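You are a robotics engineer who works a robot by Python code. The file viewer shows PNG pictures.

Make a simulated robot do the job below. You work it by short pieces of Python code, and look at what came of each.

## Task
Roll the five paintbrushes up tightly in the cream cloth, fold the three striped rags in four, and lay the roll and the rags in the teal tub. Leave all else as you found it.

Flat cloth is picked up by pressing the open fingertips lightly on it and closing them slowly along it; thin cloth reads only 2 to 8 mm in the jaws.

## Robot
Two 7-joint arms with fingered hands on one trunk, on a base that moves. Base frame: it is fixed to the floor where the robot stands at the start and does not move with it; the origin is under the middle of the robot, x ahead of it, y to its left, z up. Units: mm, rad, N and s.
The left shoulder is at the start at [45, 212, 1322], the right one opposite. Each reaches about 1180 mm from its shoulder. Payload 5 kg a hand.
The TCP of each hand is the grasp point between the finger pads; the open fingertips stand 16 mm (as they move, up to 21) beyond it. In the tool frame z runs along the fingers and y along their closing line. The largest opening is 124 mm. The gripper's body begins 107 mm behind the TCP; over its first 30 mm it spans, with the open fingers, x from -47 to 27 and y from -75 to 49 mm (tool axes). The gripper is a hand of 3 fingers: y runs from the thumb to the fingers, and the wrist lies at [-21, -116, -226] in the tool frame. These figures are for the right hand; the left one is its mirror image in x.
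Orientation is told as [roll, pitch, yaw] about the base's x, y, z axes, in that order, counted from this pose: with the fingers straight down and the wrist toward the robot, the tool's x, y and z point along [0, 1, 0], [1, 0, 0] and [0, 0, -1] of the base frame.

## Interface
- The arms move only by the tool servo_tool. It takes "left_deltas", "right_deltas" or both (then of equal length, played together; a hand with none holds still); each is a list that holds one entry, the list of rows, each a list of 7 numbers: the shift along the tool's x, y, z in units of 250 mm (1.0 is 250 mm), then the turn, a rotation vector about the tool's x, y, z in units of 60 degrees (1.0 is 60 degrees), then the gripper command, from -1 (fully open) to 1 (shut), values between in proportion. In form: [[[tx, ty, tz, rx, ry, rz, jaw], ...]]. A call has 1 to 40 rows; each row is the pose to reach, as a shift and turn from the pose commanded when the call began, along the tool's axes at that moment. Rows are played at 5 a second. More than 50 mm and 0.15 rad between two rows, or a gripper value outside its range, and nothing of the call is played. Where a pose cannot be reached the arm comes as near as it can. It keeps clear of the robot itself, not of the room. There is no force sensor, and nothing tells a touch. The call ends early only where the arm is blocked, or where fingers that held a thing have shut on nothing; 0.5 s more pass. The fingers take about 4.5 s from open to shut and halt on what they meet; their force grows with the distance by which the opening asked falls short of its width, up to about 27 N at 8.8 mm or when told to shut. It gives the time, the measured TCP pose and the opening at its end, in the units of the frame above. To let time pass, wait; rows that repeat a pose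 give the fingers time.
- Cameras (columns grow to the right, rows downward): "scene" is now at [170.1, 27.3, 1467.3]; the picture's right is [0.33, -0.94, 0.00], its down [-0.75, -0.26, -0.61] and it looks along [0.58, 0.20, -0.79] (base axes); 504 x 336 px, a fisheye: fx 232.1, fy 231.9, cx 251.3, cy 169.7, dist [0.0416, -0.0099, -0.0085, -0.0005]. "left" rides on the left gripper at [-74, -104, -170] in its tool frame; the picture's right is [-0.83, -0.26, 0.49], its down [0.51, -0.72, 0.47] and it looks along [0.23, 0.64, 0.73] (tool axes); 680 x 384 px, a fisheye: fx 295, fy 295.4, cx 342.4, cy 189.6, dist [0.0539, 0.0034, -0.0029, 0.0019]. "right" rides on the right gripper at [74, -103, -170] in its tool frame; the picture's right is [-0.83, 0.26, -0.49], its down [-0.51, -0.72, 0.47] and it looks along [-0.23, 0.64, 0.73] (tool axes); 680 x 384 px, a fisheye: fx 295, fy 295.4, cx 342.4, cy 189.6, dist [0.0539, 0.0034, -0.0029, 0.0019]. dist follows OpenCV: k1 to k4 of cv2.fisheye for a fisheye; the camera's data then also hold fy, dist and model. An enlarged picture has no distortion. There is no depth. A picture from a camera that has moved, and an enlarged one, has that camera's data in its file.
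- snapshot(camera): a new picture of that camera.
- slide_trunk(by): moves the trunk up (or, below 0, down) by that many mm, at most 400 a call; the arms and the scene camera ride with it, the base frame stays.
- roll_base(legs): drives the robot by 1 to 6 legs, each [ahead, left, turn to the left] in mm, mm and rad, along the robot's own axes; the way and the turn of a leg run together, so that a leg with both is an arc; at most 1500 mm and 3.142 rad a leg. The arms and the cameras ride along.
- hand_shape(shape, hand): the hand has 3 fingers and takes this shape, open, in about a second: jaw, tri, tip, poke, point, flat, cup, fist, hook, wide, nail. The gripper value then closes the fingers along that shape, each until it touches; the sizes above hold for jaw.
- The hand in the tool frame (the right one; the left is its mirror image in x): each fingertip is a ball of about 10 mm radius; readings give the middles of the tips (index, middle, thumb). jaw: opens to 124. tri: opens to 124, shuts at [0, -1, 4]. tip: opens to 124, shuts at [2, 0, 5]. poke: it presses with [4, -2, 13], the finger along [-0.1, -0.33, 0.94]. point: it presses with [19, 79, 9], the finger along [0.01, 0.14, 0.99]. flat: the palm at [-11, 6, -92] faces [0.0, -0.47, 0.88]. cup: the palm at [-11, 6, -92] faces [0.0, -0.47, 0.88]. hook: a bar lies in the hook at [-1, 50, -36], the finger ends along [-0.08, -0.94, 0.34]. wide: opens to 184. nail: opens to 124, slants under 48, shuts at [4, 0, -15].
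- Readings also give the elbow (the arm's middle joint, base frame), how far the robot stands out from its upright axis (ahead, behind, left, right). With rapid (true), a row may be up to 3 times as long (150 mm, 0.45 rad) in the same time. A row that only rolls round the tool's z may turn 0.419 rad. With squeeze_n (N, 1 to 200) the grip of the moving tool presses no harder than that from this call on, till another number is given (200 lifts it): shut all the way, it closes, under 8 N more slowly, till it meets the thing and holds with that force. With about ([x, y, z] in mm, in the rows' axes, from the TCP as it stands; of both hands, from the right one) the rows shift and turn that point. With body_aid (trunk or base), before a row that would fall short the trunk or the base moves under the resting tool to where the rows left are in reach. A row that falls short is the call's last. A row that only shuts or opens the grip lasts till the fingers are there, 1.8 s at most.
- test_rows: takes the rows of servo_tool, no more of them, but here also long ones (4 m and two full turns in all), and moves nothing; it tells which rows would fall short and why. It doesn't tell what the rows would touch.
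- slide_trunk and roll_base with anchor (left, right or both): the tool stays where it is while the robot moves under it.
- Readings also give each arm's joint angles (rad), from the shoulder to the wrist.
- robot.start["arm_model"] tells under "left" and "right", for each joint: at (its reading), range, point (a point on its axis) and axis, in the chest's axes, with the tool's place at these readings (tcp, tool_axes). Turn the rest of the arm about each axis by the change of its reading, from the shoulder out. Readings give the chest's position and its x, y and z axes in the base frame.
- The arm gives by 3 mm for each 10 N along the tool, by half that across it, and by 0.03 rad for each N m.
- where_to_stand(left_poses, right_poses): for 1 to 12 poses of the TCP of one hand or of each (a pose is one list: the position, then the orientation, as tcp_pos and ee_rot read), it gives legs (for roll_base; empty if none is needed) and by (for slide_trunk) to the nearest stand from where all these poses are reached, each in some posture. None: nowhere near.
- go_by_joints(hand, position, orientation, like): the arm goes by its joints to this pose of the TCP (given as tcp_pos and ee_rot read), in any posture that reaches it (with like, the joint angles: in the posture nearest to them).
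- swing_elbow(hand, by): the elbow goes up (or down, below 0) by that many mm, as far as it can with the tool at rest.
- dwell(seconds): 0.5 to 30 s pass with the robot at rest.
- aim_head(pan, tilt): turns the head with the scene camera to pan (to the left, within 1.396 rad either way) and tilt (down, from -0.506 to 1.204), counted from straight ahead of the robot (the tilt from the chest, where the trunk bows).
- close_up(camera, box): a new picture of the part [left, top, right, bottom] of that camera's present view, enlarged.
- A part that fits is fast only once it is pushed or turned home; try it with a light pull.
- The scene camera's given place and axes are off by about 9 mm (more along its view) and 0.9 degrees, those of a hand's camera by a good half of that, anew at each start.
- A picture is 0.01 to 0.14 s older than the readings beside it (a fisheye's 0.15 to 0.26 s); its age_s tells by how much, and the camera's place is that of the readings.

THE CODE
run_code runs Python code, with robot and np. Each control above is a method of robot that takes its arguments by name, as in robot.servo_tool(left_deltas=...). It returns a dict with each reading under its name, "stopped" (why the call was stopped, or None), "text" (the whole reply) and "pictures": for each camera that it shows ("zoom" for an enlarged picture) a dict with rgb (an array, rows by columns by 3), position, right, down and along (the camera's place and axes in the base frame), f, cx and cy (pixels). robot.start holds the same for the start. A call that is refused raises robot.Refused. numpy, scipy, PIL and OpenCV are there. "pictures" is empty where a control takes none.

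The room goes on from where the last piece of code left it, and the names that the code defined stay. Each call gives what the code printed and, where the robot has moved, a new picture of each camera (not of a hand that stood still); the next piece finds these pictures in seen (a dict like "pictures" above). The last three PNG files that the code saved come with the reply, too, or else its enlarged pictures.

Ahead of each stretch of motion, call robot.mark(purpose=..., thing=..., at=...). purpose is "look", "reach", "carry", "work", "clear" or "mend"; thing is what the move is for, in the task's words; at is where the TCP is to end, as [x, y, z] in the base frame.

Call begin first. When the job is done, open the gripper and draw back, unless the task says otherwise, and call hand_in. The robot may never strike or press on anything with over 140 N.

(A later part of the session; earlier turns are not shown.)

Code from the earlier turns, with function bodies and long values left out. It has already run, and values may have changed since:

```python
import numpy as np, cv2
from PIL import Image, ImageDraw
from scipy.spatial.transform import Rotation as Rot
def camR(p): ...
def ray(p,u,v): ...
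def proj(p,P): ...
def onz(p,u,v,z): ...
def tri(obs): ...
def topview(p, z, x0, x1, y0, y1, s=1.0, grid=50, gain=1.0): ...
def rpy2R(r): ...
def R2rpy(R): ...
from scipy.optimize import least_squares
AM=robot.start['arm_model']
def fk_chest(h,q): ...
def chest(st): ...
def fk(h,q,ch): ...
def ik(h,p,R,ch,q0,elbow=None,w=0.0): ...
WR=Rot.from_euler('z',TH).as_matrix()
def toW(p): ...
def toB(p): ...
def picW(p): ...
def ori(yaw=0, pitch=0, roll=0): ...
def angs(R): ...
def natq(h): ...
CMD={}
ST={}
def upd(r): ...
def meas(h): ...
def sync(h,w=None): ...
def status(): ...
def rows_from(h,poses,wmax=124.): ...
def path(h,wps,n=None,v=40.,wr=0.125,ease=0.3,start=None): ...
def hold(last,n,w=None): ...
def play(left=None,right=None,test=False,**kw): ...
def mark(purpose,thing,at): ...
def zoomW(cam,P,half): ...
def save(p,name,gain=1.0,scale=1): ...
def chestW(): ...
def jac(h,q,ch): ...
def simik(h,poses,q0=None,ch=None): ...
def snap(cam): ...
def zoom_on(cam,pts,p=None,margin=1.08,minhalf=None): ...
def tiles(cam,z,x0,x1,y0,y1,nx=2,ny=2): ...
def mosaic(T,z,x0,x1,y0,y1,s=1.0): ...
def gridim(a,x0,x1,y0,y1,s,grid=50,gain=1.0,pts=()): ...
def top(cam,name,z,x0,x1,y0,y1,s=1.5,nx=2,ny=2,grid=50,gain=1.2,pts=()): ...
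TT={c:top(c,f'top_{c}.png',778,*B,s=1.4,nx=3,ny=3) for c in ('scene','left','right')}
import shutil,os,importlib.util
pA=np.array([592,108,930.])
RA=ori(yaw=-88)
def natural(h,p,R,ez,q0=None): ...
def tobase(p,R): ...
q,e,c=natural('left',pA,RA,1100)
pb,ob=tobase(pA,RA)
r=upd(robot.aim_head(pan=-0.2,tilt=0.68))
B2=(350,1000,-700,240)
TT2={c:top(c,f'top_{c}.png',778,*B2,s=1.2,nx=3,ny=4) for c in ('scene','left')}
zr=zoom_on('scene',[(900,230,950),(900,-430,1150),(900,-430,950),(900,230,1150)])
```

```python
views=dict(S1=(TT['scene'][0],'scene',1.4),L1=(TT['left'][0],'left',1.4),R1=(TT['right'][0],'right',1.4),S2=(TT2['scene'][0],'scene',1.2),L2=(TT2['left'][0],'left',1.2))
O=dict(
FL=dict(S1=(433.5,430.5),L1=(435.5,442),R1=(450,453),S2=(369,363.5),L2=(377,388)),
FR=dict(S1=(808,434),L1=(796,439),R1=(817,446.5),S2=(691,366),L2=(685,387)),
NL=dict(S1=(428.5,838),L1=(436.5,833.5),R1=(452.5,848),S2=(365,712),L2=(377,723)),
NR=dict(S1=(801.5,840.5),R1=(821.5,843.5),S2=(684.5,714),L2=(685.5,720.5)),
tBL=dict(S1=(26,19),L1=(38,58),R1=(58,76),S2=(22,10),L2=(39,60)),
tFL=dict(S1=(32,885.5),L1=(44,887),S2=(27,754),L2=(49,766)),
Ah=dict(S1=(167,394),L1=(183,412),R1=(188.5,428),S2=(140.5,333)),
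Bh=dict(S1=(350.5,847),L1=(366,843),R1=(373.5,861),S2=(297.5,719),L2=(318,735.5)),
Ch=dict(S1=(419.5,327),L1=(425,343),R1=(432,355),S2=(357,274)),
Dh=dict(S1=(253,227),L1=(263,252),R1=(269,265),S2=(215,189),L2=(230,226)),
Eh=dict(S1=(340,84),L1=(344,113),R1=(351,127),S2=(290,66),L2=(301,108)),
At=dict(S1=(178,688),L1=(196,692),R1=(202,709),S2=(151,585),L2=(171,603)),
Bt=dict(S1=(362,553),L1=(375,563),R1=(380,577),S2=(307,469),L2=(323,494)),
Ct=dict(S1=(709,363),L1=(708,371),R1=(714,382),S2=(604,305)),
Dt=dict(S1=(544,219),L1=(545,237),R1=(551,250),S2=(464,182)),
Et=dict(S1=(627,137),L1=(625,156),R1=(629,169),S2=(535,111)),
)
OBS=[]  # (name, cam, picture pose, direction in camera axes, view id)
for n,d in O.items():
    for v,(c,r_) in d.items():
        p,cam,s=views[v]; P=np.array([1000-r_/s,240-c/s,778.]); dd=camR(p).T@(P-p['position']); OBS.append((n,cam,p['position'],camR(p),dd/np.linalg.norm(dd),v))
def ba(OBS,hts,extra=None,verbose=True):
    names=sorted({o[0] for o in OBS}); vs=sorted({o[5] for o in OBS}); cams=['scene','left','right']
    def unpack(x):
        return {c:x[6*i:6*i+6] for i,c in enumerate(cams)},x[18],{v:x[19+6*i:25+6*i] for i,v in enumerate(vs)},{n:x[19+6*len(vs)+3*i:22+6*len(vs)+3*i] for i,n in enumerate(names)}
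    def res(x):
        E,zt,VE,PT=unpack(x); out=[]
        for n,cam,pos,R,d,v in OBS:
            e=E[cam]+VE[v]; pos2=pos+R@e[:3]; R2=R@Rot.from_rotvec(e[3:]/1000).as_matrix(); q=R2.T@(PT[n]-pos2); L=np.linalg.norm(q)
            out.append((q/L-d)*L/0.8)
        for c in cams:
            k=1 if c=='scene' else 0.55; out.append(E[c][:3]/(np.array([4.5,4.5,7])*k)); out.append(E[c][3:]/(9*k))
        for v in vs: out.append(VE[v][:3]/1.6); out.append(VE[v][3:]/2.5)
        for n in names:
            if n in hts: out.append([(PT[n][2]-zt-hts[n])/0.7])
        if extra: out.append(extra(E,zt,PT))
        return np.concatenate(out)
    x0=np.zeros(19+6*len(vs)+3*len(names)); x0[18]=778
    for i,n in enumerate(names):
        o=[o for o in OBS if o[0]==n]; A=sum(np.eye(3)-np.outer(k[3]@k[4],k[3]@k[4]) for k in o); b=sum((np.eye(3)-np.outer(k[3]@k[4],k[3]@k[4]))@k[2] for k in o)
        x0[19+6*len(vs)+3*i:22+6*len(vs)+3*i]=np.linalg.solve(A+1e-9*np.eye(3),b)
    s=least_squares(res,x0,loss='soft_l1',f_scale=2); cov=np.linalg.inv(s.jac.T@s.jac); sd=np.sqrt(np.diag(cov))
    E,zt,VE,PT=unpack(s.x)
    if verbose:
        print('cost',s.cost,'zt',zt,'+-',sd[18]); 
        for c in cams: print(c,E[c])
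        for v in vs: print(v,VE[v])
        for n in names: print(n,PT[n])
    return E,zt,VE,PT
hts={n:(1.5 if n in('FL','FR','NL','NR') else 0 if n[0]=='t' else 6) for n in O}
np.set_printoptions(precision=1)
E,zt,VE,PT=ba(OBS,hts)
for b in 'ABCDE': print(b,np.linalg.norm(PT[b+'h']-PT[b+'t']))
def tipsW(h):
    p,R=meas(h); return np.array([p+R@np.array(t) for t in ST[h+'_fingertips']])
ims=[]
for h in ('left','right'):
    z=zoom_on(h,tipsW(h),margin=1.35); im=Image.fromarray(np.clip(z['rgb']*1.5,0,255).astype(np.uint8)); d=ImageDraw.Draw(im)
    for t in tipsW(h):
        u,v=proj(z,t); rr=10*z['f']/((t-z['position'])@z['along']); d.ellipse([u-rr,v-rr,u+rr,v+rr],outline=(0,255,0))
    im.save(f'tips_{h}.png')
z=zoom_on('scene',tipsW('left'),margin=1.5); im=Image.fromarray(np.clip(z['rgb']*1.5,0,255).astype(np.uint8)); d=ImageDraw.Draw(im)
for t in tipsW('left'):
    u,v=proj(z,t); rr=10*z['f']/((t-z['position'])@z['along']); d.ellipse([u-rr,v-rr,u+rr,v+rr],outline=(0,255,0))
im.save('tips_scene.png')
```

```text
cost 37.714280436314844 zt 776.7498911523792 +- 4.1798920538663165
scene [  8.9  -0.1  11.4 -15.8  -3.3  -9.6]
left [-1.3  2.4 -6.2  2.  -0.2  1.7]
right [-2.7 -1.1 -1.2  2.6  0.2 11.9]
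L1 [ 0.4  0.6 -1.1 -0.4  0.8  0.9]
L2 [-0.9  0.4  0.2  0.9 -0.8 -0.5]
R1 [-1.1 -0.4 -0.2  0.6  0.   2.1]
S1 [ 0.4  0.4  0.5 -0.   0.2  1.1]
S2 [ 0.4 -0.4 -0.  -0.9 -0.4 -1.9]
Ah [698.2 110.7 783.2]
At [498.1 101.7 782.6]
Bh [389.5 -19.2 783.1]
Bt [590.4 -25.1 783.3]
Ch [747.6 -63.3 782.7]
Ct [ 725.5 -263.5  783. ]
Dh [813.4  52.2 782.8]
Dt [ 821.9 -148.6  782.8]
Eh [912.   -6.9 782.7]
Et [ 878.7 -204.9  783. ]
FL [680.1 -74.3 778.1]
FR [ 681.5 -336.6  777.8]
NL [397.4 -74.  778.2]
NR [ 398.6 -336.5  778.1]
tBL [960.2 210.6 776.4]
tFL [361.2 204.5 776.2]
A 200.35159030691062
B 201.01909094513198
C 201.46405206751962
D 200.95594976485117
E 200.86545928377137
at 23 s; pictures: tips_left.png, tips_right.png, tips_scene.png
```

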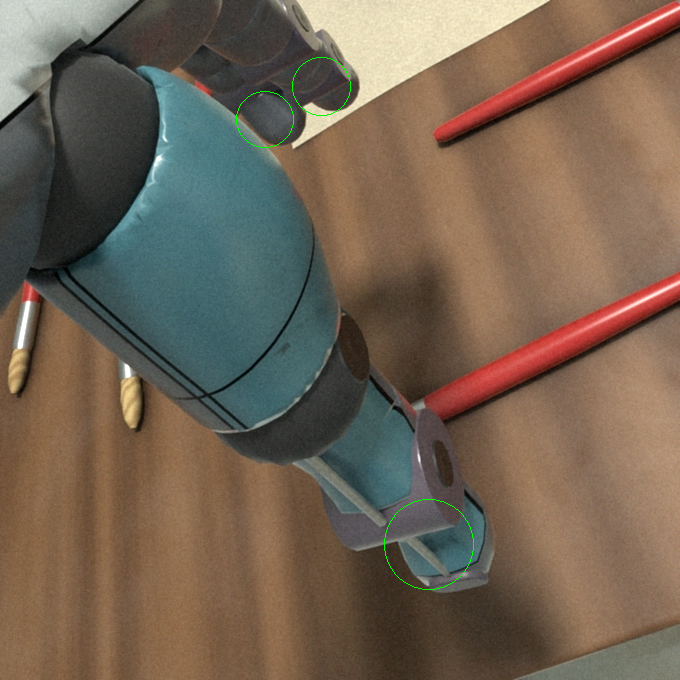

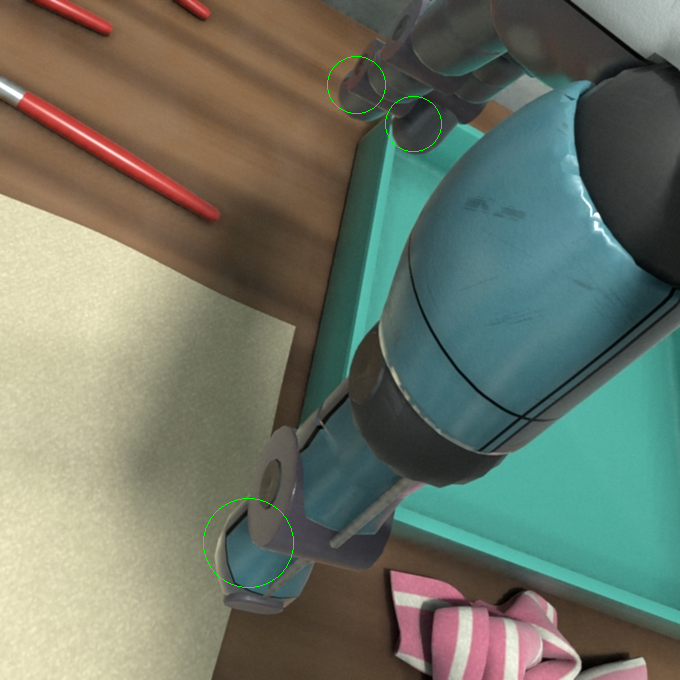

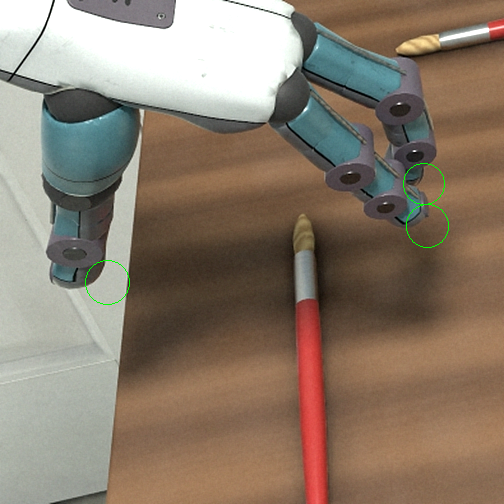

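```python
TIP=[]
for cam,h,mg,px,sg in (('left','left',1.35,[(331,83),(277,118),(447,545)],1.2),('right','right',1.35,[(364,97),(418,127),(264,568)],1.2),('scene','left',1.5,[(407,206),(405,163),(78,262)],3.0)):
    z=zoom_on(cam,tipsW(h),margin=mg)
    for t,(u,v) in zip(tipsW(h),px): TIP.append((cam,z['position'],camR(z),camR(z).T@ray(z,u,v),t,sg))
def extra(E,zt,PT):
    out=[]
    for cam,pos,R,d,t,sg in TIP:
        e=E[cam]; q=(R@Rot.from_rotvec(e[3:]/1000).as_matrix()).T@(t-pos-R@e[:3]); L=np.linalg.norm(q); out+=list((q/L-d)*L/sg)
    out+=[(np.linalg.norm(PT['tBL']-PT['tFL'])-600)/3]
    return np.array(out)
E,zt,VE,PT=ba(OBS,hts,extra)
print(extra(E,zt,PT))
```

```text
cost 45.37476599290457 zt 775.1190237742956 +- 2.335108467072965
scene [  8.8  -0.4  13.1 -15.8  -3.1  -9. ]
left [-3.3  1.4 -3.2  2.4 -0.   2.5]
right [-2.3 -2.5  1.6  2.6  0.7 12.8]
L1 [ 1.5  0.3 -1.6 -0.4  1.7  0.9]
L2 [-0.6  2.5 -0.9  0.2 -0.6 -0.4]
R1 [-0.8  0.2 -0.5  0.2  0.1  1.8]
S1 [0.9 0.1 0.6 0.4 0.9 1. ]
S2 [ 0.5 -0.6  0.2 -0.5 -0.  -1.8]
Ah [701.1 110.  781.5]
At [500.6 101.2 781. ]
Bh [391.8 -19.8 781.5]
Bt [593.  -25.9 781.7]
Ch [750.4 -64.2 781.1]
Ct [ 728.1 -264.8  781.4]
Dh [816.4  51.3 781.2]
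Dt [ 824.7 -149.7  781.2]
Eh [915.   -7.9 781. ]
Et [ 881.5 -206.2  781.4]
FL [682.8 -75.3 776.5]
FR [ 684.  -337.9  776.1]
NL [399.7 -74.6 776.6]
NR [ 400.7 -337.5  776.4]
tBL [963.6 209.8 774.7]
tFL [363.6 204.2 774.6]
[ 0.1  0.6  0.  -0.5  0.  -0.  -0.6 -1.8  1.1 -0.4 -1.   0.   0.6  1.4 -0.1 -0.2 -0.8  0.5 -0.4  0.2 -0.2 -0.4  0.3 -0.2  0.1  0.   0.  -0. ]
at 23 s; pictures: 084_zoom.png, 086_zoom.png, 088_zoom.png
```

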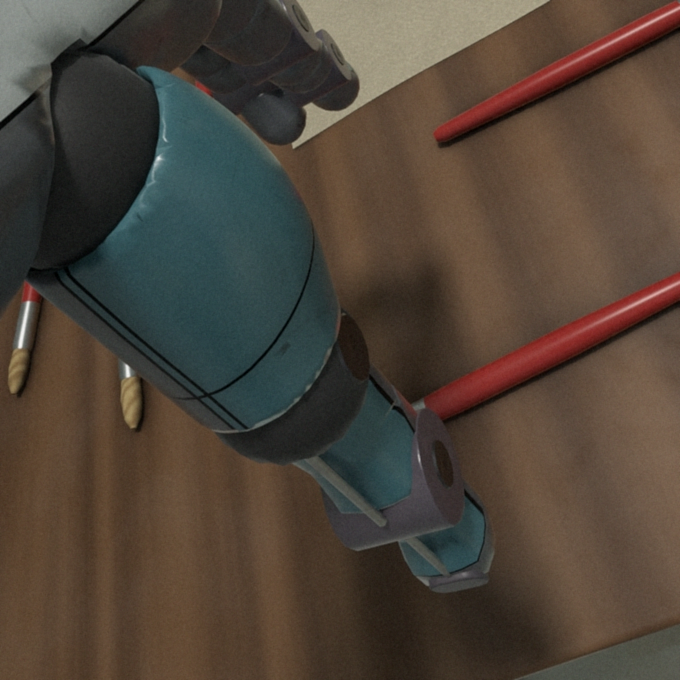

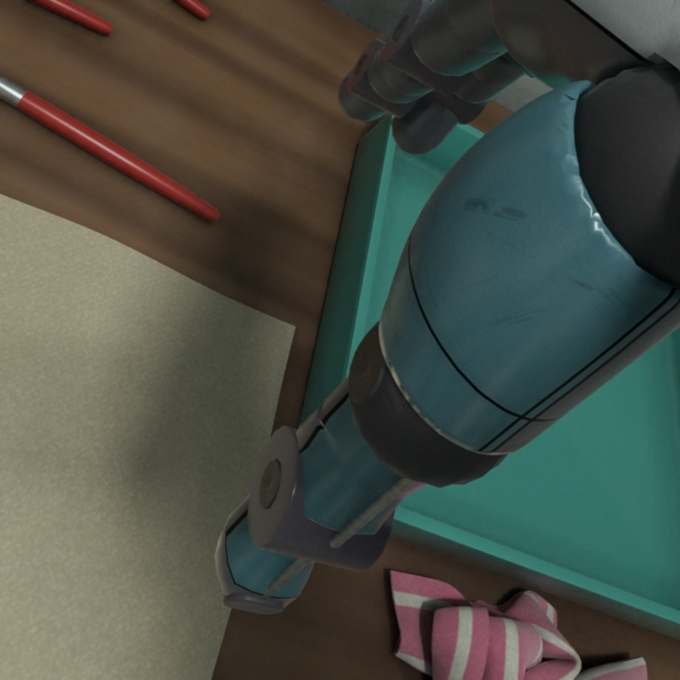

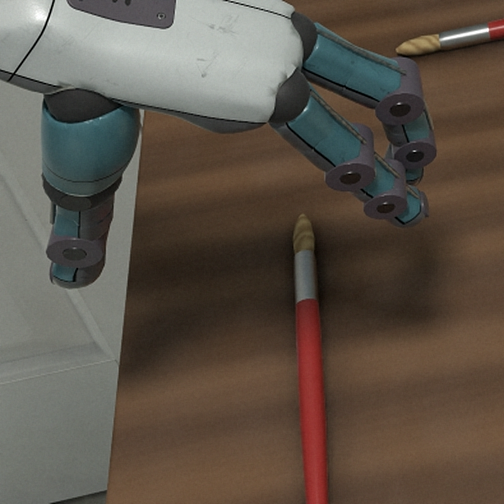

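```python
CAL={c:E[c].copy() for c in E}; ZT=775.0
def cal(p,cam):
    q=dict(p); R=camR(p); e=CAL[cam]; q['position']=np.asarray(p['position'])+R@e[:3]; R2=R@Rot.from_rotvec(e[3:]/1000).as_matrix()
    q['right'],q['down'],q['along']=R2.T; q['raw']=(np.asarray(p['position']),R); q['cam']=cam; return q
def snap(cam): return cal(picW(robot.snapshot(camera=cam)['pictures'][cam]),cam)
_zo=zoom_on
def zoom_on(cam,pts,p=None,margin=1.08,minhalf=None): return cal(_zo(cam,pts,p,margin,minhalf),cam)
save(zoom_on('left',[(400,-430,780),(600,-430,780),(400,-650,780),(600,-650,830)]),'a.png',1.3,1.5)
save(zoom_on('right',[(900,-110,930),(900,-60,1120),(900,-370,1120),(900,-370,930)]),'b.png',1.3,1.5)
save(zoom_on('left',[(900,-110,930),(900,-60,1120),(900,-370,1120),(900,-370,930)]),'c.png',1.3,1.5)
```

```text
at 23 s; pictures: a.png, b.png, c.png
```

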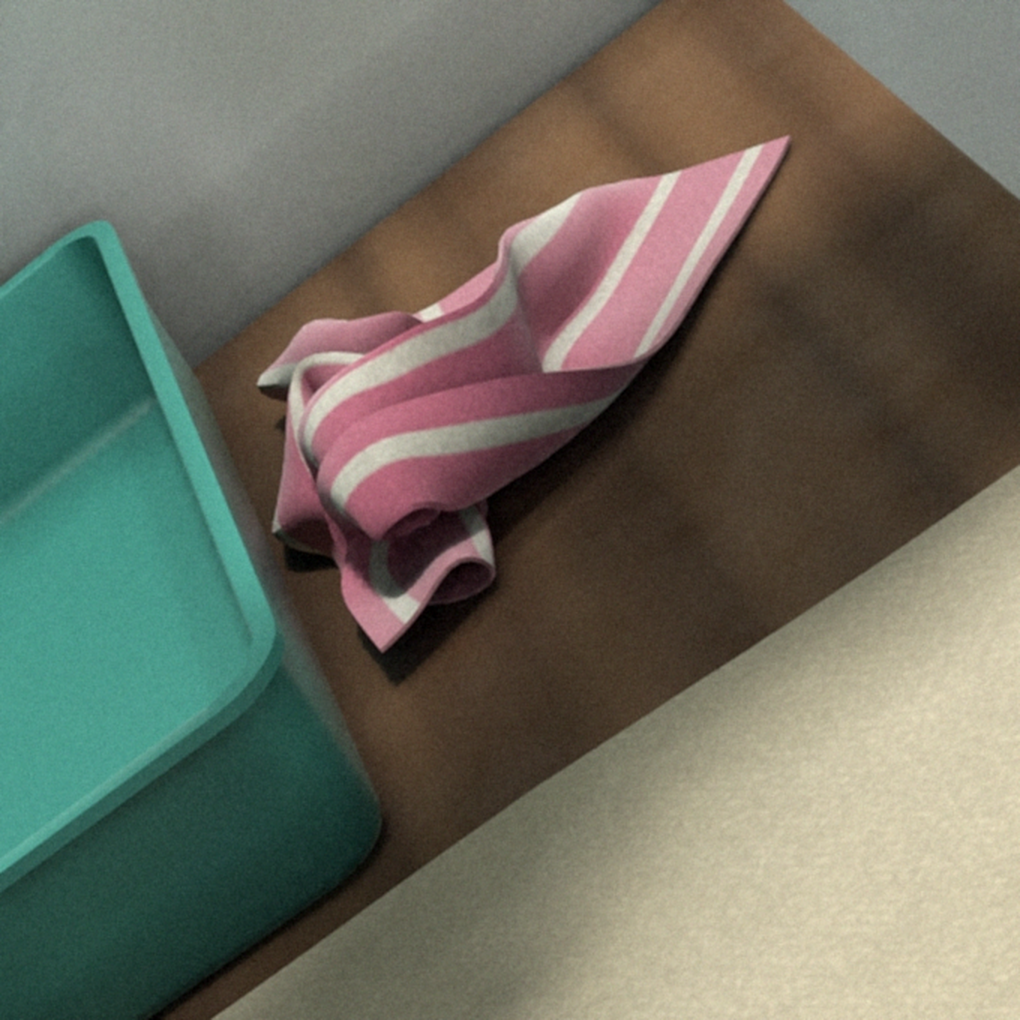

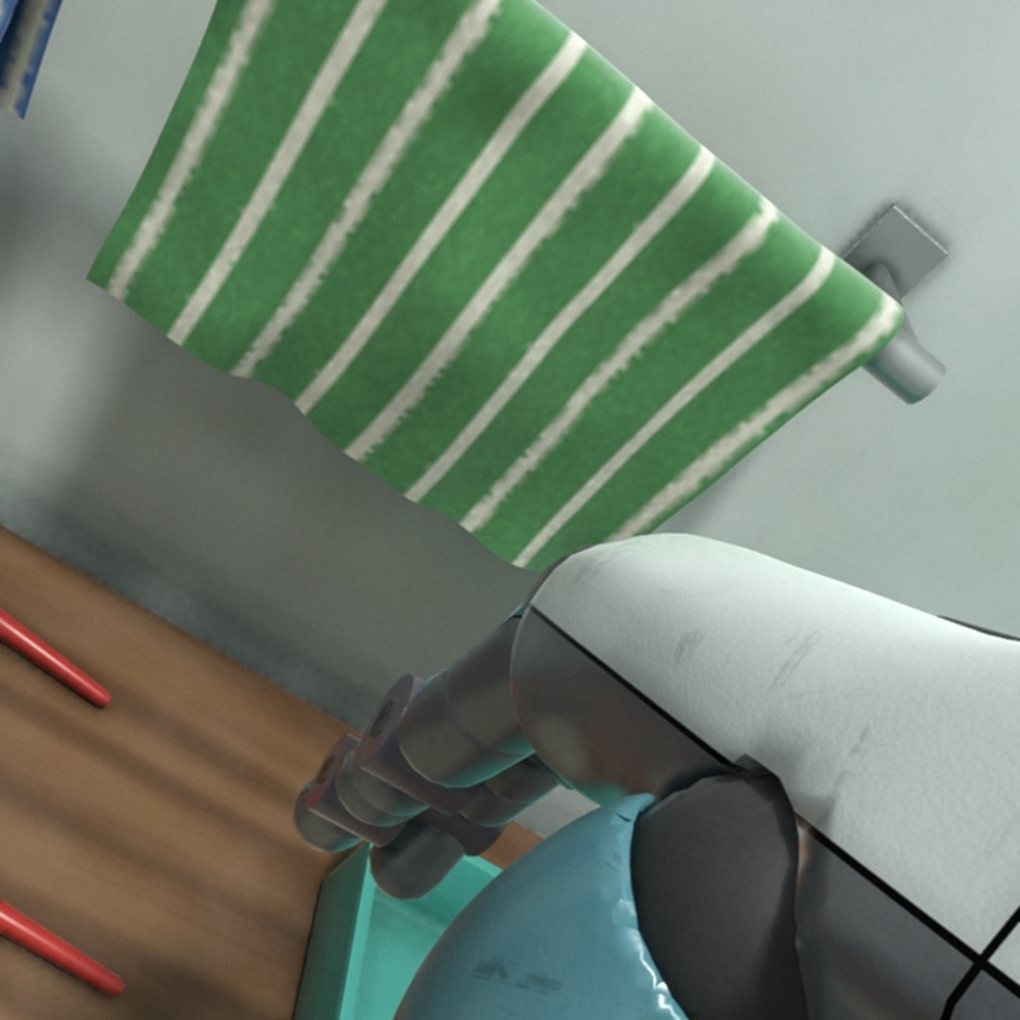

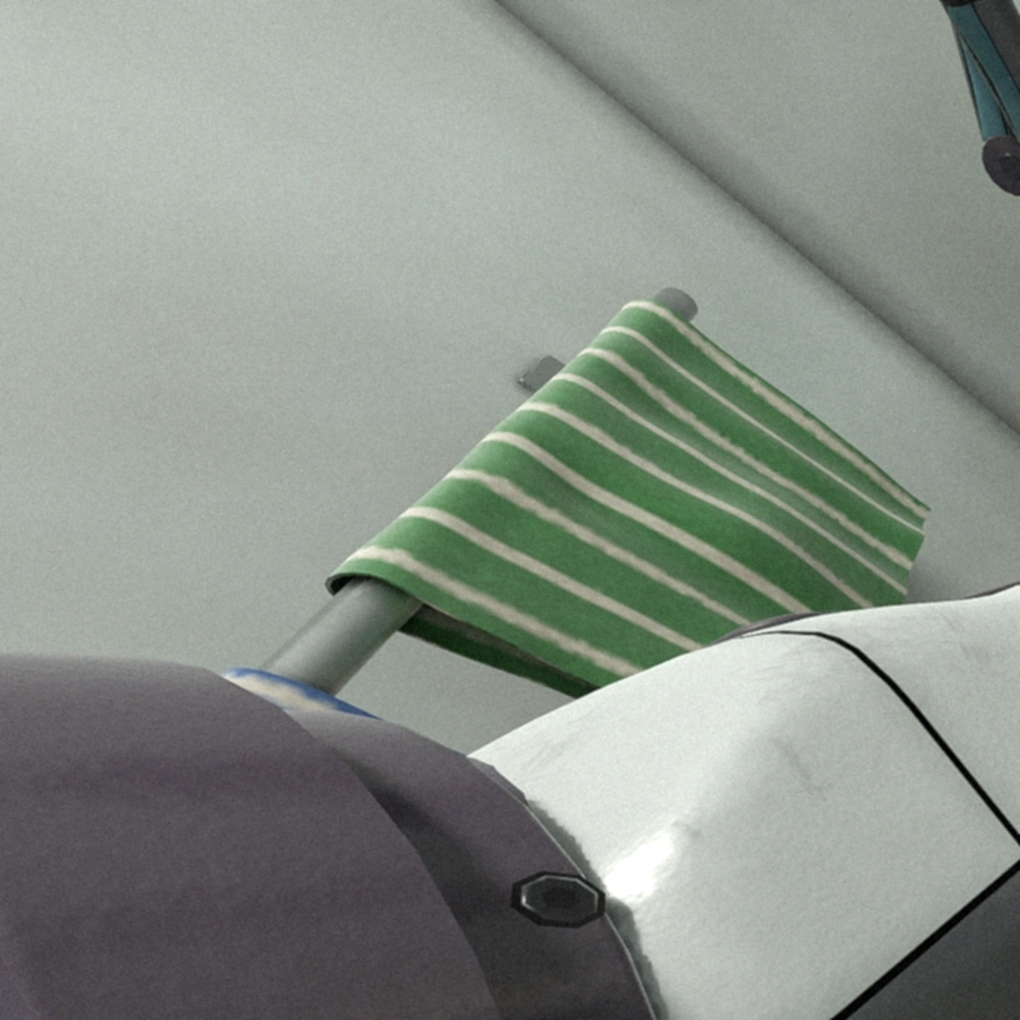

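```python
sim=r'''
import numpy as np, copy
from PIL import Image, ImageDraw
class Sim:
    # units mm, g, s -> force in uN ; k given in N/mm
    def __init__(s,B,N,bx,by=None,mu_t=0.7,mu_c=0.7,mu_b=0.7,mu_f=1.2,kb=1.0,mb=12.,F=2,rb=6.2):
        s.B=B;s.N=N;s.h=280/(N-1);s.M=5;s.F=F;C=N+5+F;s.C=C
        s.x=np.zeros((B,C,2));s.x[:,:N,0]=np.arange(N)*s.h;s.x[:,:N,1]=1.2
        s.x[:,N:N+5,0]=bx;s.x[:,N:N+5,1]=2.4+rb+(0 if by is None else np.asarray(by));s.x[:,N+5:]=[-200,200]
        s.v=np.zeros_like(s.x);s.w=np.zeros((B,C))
        s.r=np.r_[np.full(N,1.2),np.full(5,rb),np.full(F,10.)]
        s.m=np.r_[np.full(N,18/N),np.full(5,mb),np.full(F,1e9)]
        s.Ii=np.r_[np.zeros(N),np.full(5,1/(0.5*mb*rb**2)),np.zeros(F)]
        f=lambda a:np.broadcast_to(np.asarray(a,float),(B,))
        s.mu=np.concatenate([np.repeat(f(mu_c)[:,None],N,1),np.repeat(f(mu_b)[:,None],5,1),np.repeat(f(mu_f)[:,None],F,1)],1)
        s.mu_t=f(mu_t)[:,None];s.kb=f(kb)[:,None]*(18/280*9810*20**3/8)/s.h  # kb=1: bending length about 20 mm
        s.ok=np.ones((C,N-1),bool)
        for i in range(N):
            for j in range(N-1):
                if j in(i-1,i): s.ok[i,j]=False
        s.k=np.r_[np.full(N,3e6),np.full(5,3e6),np.full(F,0.7e6)]
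        s.t1=np.zeros((B,C,N-1));s.t2=np.zeros((B,C,C));s.t3=np.zeros((B,C));s.pin=None;s.dt=2.5e-4;s.frames=[]
        s.ok2=np.zeros((C,C),bool)
        for i in range(N,N+5):
            s.ok2[i,i+1:]=True
        s.cnt=0
    def cand(s):
        N=s.N;x=s.x;a=x[:,:N-1];e=x[:,1:N]-a;d=x[:,:,None]-a[:,None];t=np.clip((d*e[:,None]).sum(-1)/(e*e).sum(-1)[:,None],0,1)
        D=np.linalg.norm(d-t[...,None]*e[:,None],axis=-1);s.I1=np.nonzero((D<s.r[:,None]+1.2+4)&s.ok)
        D=np.linalg.norm(x[:,:,None]-x[:,None],axis=-1);s.I2=np.nonzero((D<s.r[:,None]+s.r+4)&s.ok2)
    def step(s):
        N=s.N;dt=s.dt;x=s.x;v=s.v;B=s.B;C=s.C
        if s.cnt%16==0:s.cand()
        s.cnt+=1
        f=np.zeros_like(x);f[:,:,1]-=s.m*9810;f-=v*(s.m[:,None]*6);tq=np.zeros((B,C))
        e=x[:,1:N]-x[:,:N-1];L=np.hypot(e[...,0],e[...,1]);u=e/L[...,None]
        T=(3e6*(L-s.h)+300*((v[:,1:N]-v[:,:N-1])*u).sum(-1))[...,None]*u;f[:,:N-1]+=T;f[:,1:N]-=T
        ang=np.arctan2(u[:,:-1,0]*u[:,1:,1]-u[:,:-1,1]*u[:,1:,0],(u[:,:-1]*u[:,1:]).sum(-1));Mo=s.kb*ang
        nn=np.stack([-u[...,1],u[...,0]],-1)/L[...,None];g0=Mo[...,None]*nn[:,:-1];g1=Mo[...,None]*nn[:,1:]
        f[:,:N-2]-=g0;f[:,1:N-1]+=g0+g1;f[:,2:N]-=g1
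        ff=f.reshape(-1,2);tf=tq.reshape(-1)
        def add(b,i,Fv):
            k=b*C+i;ff[:,0]+=np.bincount(k,Fv[:,0],B*C);ff[:,1]+=np.bincount(k,Fv[:,1],B*C)
        def law(pen,vn,vt,st,k,mu):
            fn=np.maximum(0,k*pen-200*vn)*(pen>0);st=st+vt*dt;lim=mu*fn;ft=np.clip(-1e6*st-100*vt,-lim,lim);st=np.clip(st,-lim/1e6,lim/1e6);return fn,ft,st
        b,i,j=s.I1
        if len(b):
            ee=e[b,j];d=x[b,i]-x[b,j];t=np.clip((d*ee).sum(-1)/L[b,j]**2,0,1);d=d-t[:,None]*ee;D=np.hypot(d[:,0],d[:,1])+1e-9;n=d/D[:,None];ta=np.stack([-n[:,1],n[:,0]],-1)
            vr=v[b,i]-v[b,j]*(1-t[:,None])-v[b,j+1]*t[:,None]
            fn,ft,st=law(s.r[i]+1.2-D,(vr*n).sum(-1),(vr*ta).sum(-1)-s.w[b,i]*s.r[i],s.t1[b,i,j],s.k[i],s.mu[b,i]);s.t1[b,i,j]=st
            Fv=fn[:,None]*n+ft[:,None]*ta;add(b,i,Fv);add(b,j,-Fv*(1-t[:,None]));add(b,j+1,-Fv*t[:,None]);tf-=np.bincount(b*C+i,ft*s.r[i],B*C)
        b,i,j=s.I2
        if len(b):
            d=x[b,i]-x[b,j];D=np.hypot(d[:,0],d[:,1])+1e-9;n=d/D[:,None];ta=np.stack([-n[:,1],n[:,0]],-1);vr=v[b,i]-v[b,j]
            fn,ft,st=law(s.r[i]+s.r[j]-D,(vr*n).sum(-1),(vr*ta).sum(-1)-s.w[b,i]*s.r[i]-s.w[b,j]*s.r[j],s.t2[b,i,j],s.k[j],0.5);s.t2[b,i,j]=st
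            Fv=fn[:,None]*n+ft[:,None]*ta;add(b,i,Fv);add(b,j,-Fv);tf-=np.bincount(b*C+i,ft*s.r[i],B*C)+np.bincount(b*C+j,ft*s.r[j],B*C)
        fn,ft,s.t3=law(s.r-x[...,1],v[...,1],v[...,0]+s.w*s.r,s.t3,3e6,s.mu_t);f[...,1]+=fn;f[...,0]+=ft;tq+=ft*s.r
        if s.pin is not None: f[:,0]+=2e5*(s.pin-x[:,0])-200*v[:,0]
        v[:,:N+5]+=dt*f[:,:N+5]/s.m[:N+5,None];s.w+=dt*tq*s.Ii-dt*s.w*8;x+=dt*v
    def run(s,T,fing=None,pin=None):
        n=int(T/s.dt);f0=s.x[:,s.N+5:].copy()
        s.v[:,s.N+5:]=0 if fing is None else (np.asarray(fing,float)-f0)/(n*s.dt)
        p0=s.x[:,0].copy() if s.pin is None else s.pin.copy()
        for k in range(n):
            s.pin=None if pin is None else p0+(np.asarray(pin,float)-p0)*(k+1)/n
            s.step()
        s.v[:,s.N+5:]=0
    def setf(s,p): s.x[:,s.N+5:]=p; s.cnt=0
    def snap(s): s.frames.append(s.x.copy())
    def br(s): return s.x[:,s.N:s.N+5]
    def draw(s,name,labels=None,w=130,hh=62,sc=1.45,fr=None):
        fr=fr or s.frames;im=Image.new('RGB',(int(w*sc*len(fr)),int(hh*sc*s.B)),'white');d=ImageDraw.Draw(im)
        for k,x in enumerate(fr):
            for b in range(s.B):
                t=Image.new('RGB',(int(w*sc),int(hh*sc)),'white');dd=ImageDraw.Draw(t);cx=x[b,s.N:s.N+5,0].mean()-w/2
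                P=np.stack([(x[b,:,0]-cx)*sc,(hh-3-x[b,:,1])*sc],-1)
                for i in range(s.N,s.C):
                    r=s.r[i]*sc;dd.ellipse([*(P[i]-r),*(P[i]+r)],fill='red' if i<s.N+5 else 'gray')
                dd.line([tuple(p) for p in P[:s.N]],fill='blue',width=2);dd.ellipse([*(P[0]-2),*(P[0]+2)],fill='green');dd.rectangle([0,0,t.width-1,t.height-1],outline='lightgray')
                dd.text((2,1),(labels[b] if labels and k==0 else '')+' %d'%(cx+w/2),fill='black');im.paste(t,(int(k*w*sc),int(b*hh*sc)))
        im.save(name)
'''
open('sim.py','w').write(sim); exec(sim)
import time; t0=time.time()
Bn=8
d0=np.array([40,55,70,85,40,55,70,85.]); kb=np.array([.3]*4+[2]*4)
s=Sim(Bn,15,d0[:,None]+np.arange(5)*13.,kb=kb); s.run(0.1)
front=d0+52+6
# carry the edge over the pack and down just beyond it
s.run(0.3,pin=np.stack([d0*0.5,d0*0.7],-1)); s.run(0.3,pin=np.stack([d0*1.2,np.minimum(d0*0.9,50)],-1)); s.snap()
s.run(0.4,pin=np.stack([front+15,np.full(Bn,35)],-1)); s.snap()
s.run(0.3,pin=np.stack([front+22,np.full(Bn,8)],-1)); s.snap(); s.run(0.2); s.snap()
s.draw('sim.png',[f'd{a:.0f} kb{b}' for a,b in zip(d0,kb)],w=170); print(time.time()-t0)
```

```text
1.4429295063018799
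at 23 s; pictures: sim.png
```

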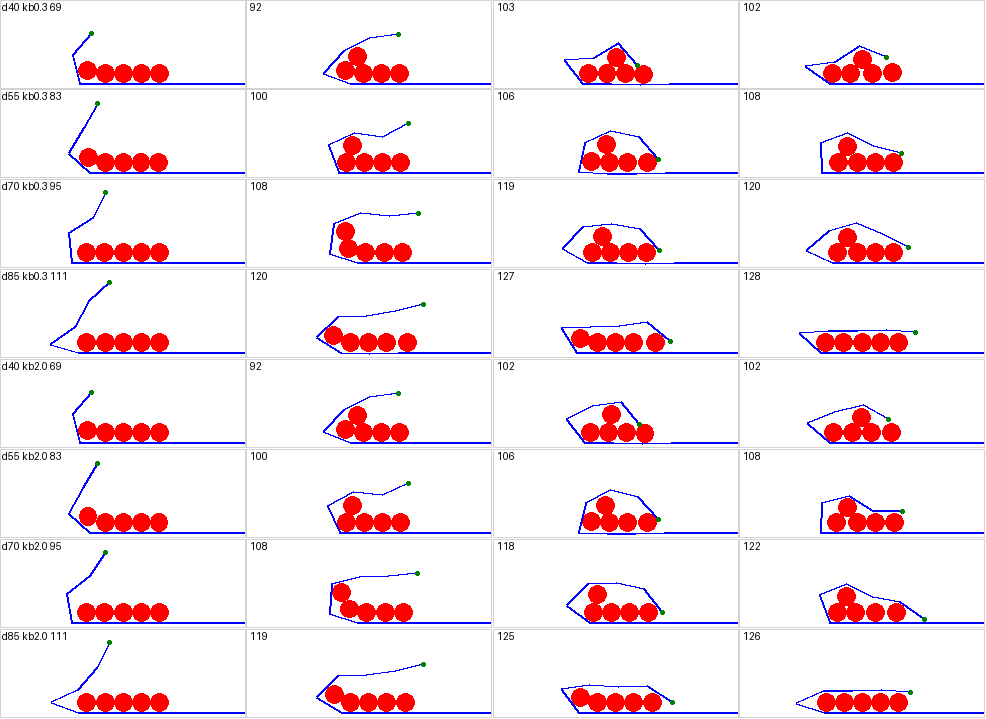

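```python
def col(a,b,Bn): return np.stack([np.broadcast_to(a,(Bn,)),np.broadcast_to(b,(Bn,))],-1).astype(float)
def two(a,b): return np.stack([a,b],1)
def extent(s):
    b=s.br(); return b[...,0].min(1)-6.2,b[...,0].max(1)+6.2,b[...,1].max(1)+6.2
def flap(s,d0,ext):
    Bn=s.B; s.run(0.1)
    s.run(0.3,pin=col(d0*0.5,d0*0.7,Bn)); s.run(0.3,pin=col(d0*1.2,np.minimum(d0*0.9,55),Bn))
    fr=d0+58
    s.run(0.5,pin=col(fr+ext,45,Bn)); 
    for k in range(4):
        fr=extent(s)[1]; s.run(0.15,pin=col(fr+ext,45-9*(k+1),Bn))
    s.run(0.2); s.snap()
def squeeze(s,w=36,h=13):
    Bn=s.B; lo,hi,tp=extent(s); c=(lo+hi)/2
    s.setf(two(col(lo-30,60,Bn),col(hi+22,60,Bn))); s.run(0.2,fing=two(col(lo-30,12,Bn),col(hi+22,h,Bn)))
    s.run(0.6,fing=two(col(c-w/2-10,12,Bn),col(c+w/2+10,h,Bn))); s.snap()
    s.run(0.2,fing=two(col(c-w/2-16,40,Bn),col(c+w/2+16,40,Bn))); s.setf(two(col(-200,200,Bn),col(-200,200,Bn))); s.run(0.15); s.snap()
def stroke(s,L=90,press=3,back=8,rise=0,snaps=1):
    Bn=s.B; lo,hi,tp=extent(s); c=(lo+hi)/2; far=col(-200,200,Bn)
    s.setf(two(col(c-back,70,Bn),far)); s.run(0.2,fing=two(col(c-back,tp+2.4+10-press,Bn),far))
    for k in range(snaps):
        s.run(0.7/snaps,fing=two(col(c-back+L*(k+1)/snaps,tp+12.4-press+rise*(k+1)/snaps,Bn),far)); s.snap()
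    s.run(0.1,fing=two(col(c-back+L,70,Bn),far)); s.setf(two(far,far)); s.run(0.1)
Bn=12
d0=np.full(Bn,65.); ext=np.array([10,25,45]*4,float); kb=np.array([.3]*3+[2]*3+[.3]*3+[2]*3); mu=np.array([.9]*6+[.4]*6)
s=Sim(Bn,17,d0[:,None]+np.arange(5)*13.,kb=kb,mu_c=mu,mu_t=0.7)
flap(s,d0,ext); squeeze(s); stroke(s,60,press=4,snaps=2); stroke(s,60,press=4); stroke(s,60,press=4)
s.draw('sim.png',[f'e{a:.0f} kb{b} mu{c}' for a,b,c in zip(ext,kb,mu)])
```

```text
at 23 s; pictures: sim.png
```

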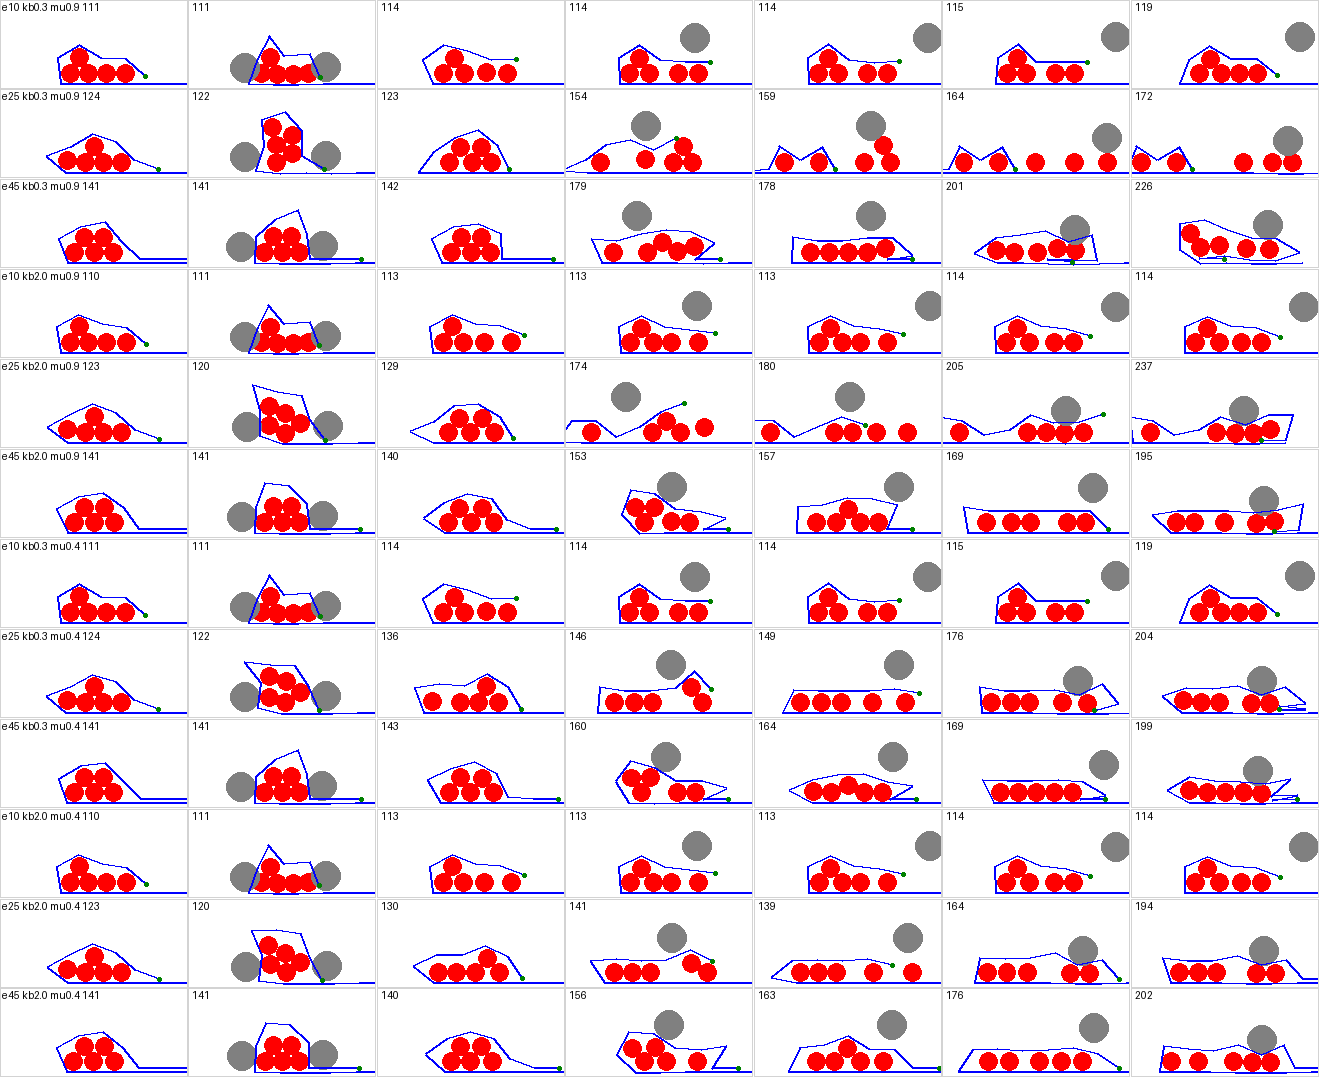

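```python
def hand(cx,cz,th,w,Bn):
    th=np.radians(th); d=(np.asarray(w)/2+10)
    return two(col(cx-d*np.cos(th),cz+d*np.sin(th),Bn),col(cx+d*np.cos(th),cz-d*np.sin(th),Bn))
FAR=lambda Bn: two(col(-200,200,Bn),col(-200,200,Bn))
def turnstep(s,th0=-25,th1=40,w=30,adv=0.28,snap=True,zf=14.5):
    Bn=s.B; lo,hi,tp=extent(s); c=s.br()[...,0].mean(1)
    hz=lambda th,w,z: z+(w/2+10)*abs(np.sin(np.radians(th)))
    s.setf(hand(c,80,th0,70,Bn)); s.run(0.15,fing=hand(c,hz(th0,70,11),th0,70,Bn))
    s.run(0.35,fing=hand(c,hz(th0,w,11),th0,w,Bn))
    if snap: s.snap()
    for th in np.linspace(th0,th1,6)[1:]:
        s.run(0.08,fing=hand(c+adv*(th-th0),max(hz(th,w,11 if th<0 else zf),16),th,w,Bn))
    if snap: s.snap()
    f=s.x[:,s.N+5:].copy(); f2=f.copy(); f2[:,1,0]+=22; s.run(0.2,fing=f2); f2=f2.copy(); f2[:,:,1]+=50; f2[:,0,0]-=10; s.run(0.15,fing=f2); s.setf(FAR(Bn)); s.run(0.15); s.snap()
Bn=12
d0=np.full(Bn,55.); ext=np.array([22,32,45]*4,float); kb=np.array([.3]*3+[2]*3+[.3]*3+[2]*3); mu=np.array([.9]*6+[.4]*6)
s=Sim(Bn,17,d0[:,None]+np.arange(5)*13.,kb=kb,mu_c=mu,mu_t=0.7)
flap(s,d0,ext); sF=copy.deepcopy(s)
turnstep(s,0,50); turnstep(s,-25,50); turnstep(s,-25,50,snap=False); turnstep(s,-25,50,snap=False)
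s.draw('sim.png',[f'e{a:.0f} kb{b} mu{c}' for a,b,c in zip(ext,kb,mu)],w=110)
```

```text
at 23 s; pictures: sim.png
```

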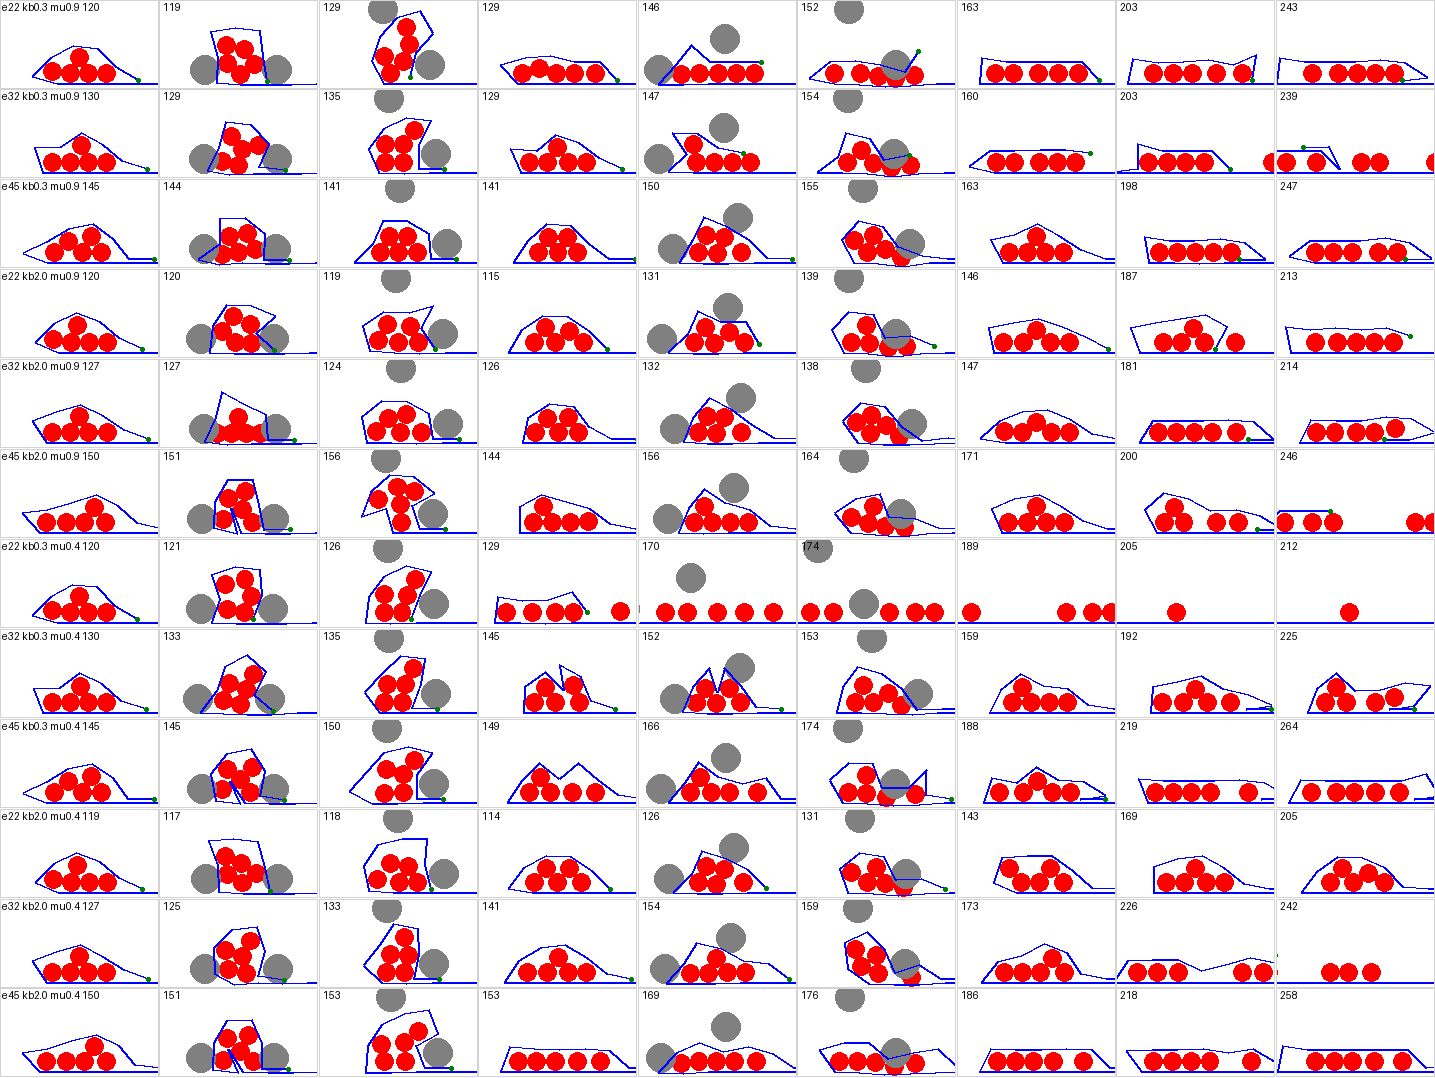

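```python
sim=sim.replace("if s.pin is not None: f[:,0]+=2e5*(s.pin-x[:,0])-200*v[:,0]","if s.pin is not None: f[:,s.pi]+=2e5*(s.pin-x[:,s.pi])-200*v[:,s.pi]").replace("p0=s.x[:,0].copy() if","p0=s.x[:,s.pi].copy() if").replace("s.cnt=0\n    def cand","s.cnt=0;s.pi=0\n    def cand")
exec(sim)
def arclen_to(s,X):
    # cloth length from the far end back to the place X on the base
    return s.x[:,s.N-1,0]-X
def tailover(s,extra=0,snap=True):
    Bn=s.B; s.pi=s.N-1; s.pin=None; lo,hi,tp=extent(s); L=arclen_to(s,hi-4); px=hi-4
    for a in np.radians([20,45,70,90]): s.run(0.12,pin=col(px+(L*0.98)*np.cos(a),L*0.98*np.sin(a),Bn))
    if snap: s.snap()
    for a in np.radians([110,130,150,170]):
        b=a-np.pi/2; L2=L-10-13*b+extra*b/1.4; ox=px-10+14*np.cos(b); oz=10+14*np.sin(b)
        s.run(0.14,pin=col(ox+L2*np.cos(a),oz+L2*np.sin(a),Bn))
    if snap: s.snap()
    s.run(0.15,pin=col(ox-L2*0.98,10,Bn)); s.run(0.2); s.snap()
Bn=12
d0=np.full(Bn,45.); ext=np.array([22,32,45]*4,float); kb=np.array([.3]*3+[2]*3+[.3]*3+[2]*3); mu=np.array([.9]*6+[.4]*6)
s=Sim(Bn,17,d0[:,None]+np.arange(5)*13.,kb=kb,mu_c=mu,mu_t=0.7)
flap(s,d0,ext); tailover(s,0)
for k in range(4): stroke(s,55,press=4,back=12)
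s.draw('sim.png',[f'e{a:.0f} kb{b} mu{c}' for a,b,c in zip(ext,kb,mu)],w=110)
```

```text
at 23 s; pictures: sim.png
```

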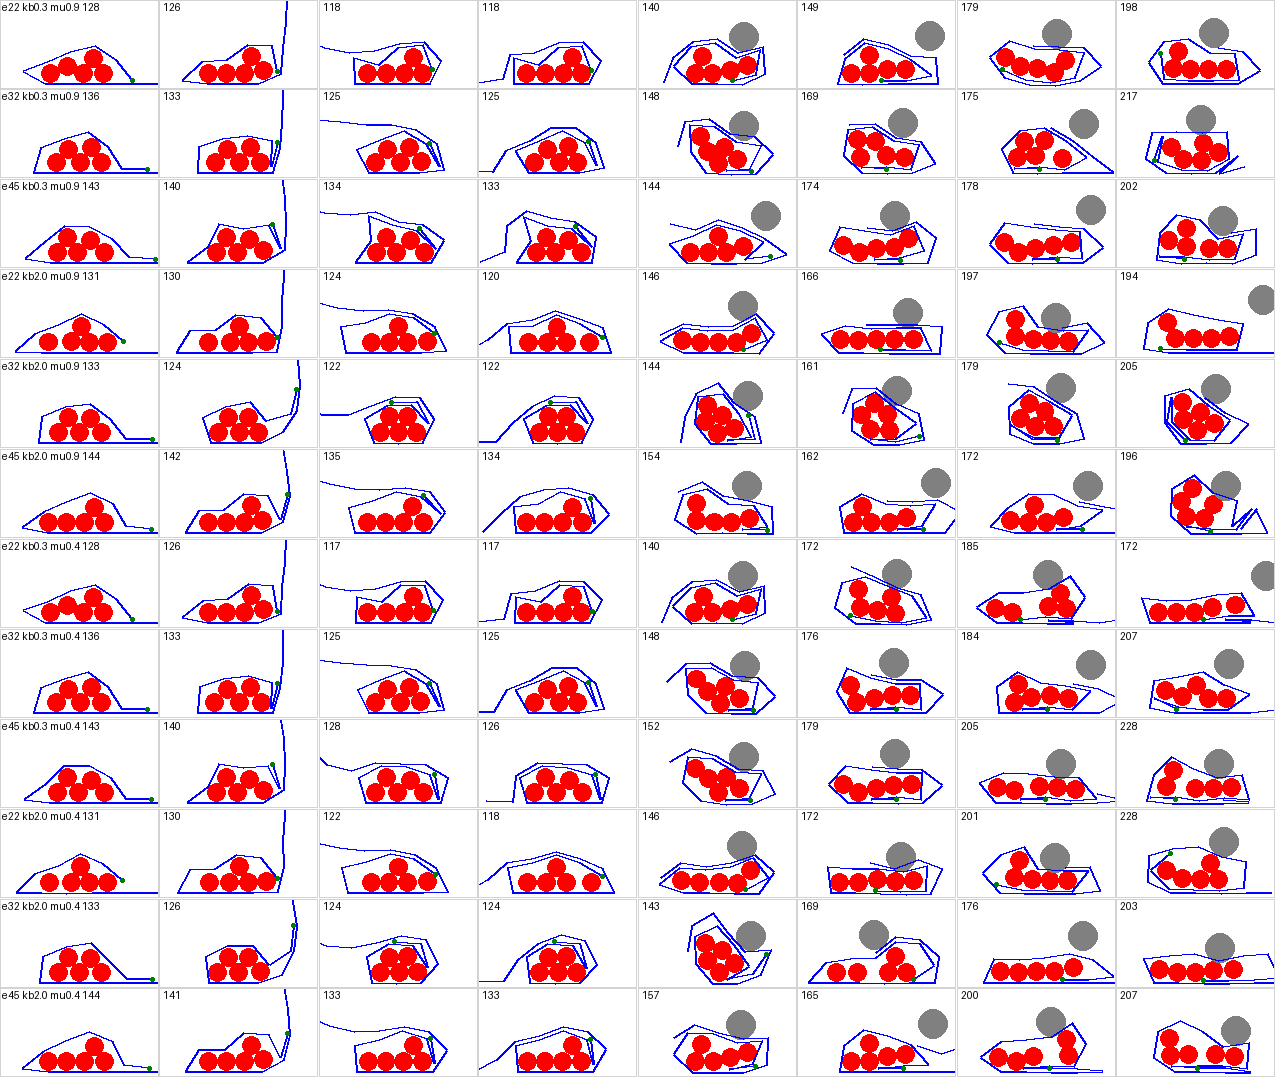

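```python
box=[(900,230,930),(900,-430,1130),(900,-430,930),(900,230,1130)]
zb=zoom_on('scene',[(900,230,930),(900,-90,1130),(900,-90,930),(900,230,1130)]); zg=zoom_on('scene',[(900,-70,930),(900,-400,1130),(900,-400,930),(900,-70,1130)])
zr=zoom_on('right',[(900,230,930),(900,-400,1130),(900,-400,930),(900,230,1130)])
im=Image.new('RGB',(1008*2,1008)); im.paste(save(zb,'t.png',1.3,2),(0,0)); im.paste(save(zg,'t.png',1.3,2),(1008,0)); im.save('a.png'); os.remove('t.png')
save(zr,'b.png',1.3,1.5)
```

```text
at 23 s; pictures: b.png
```

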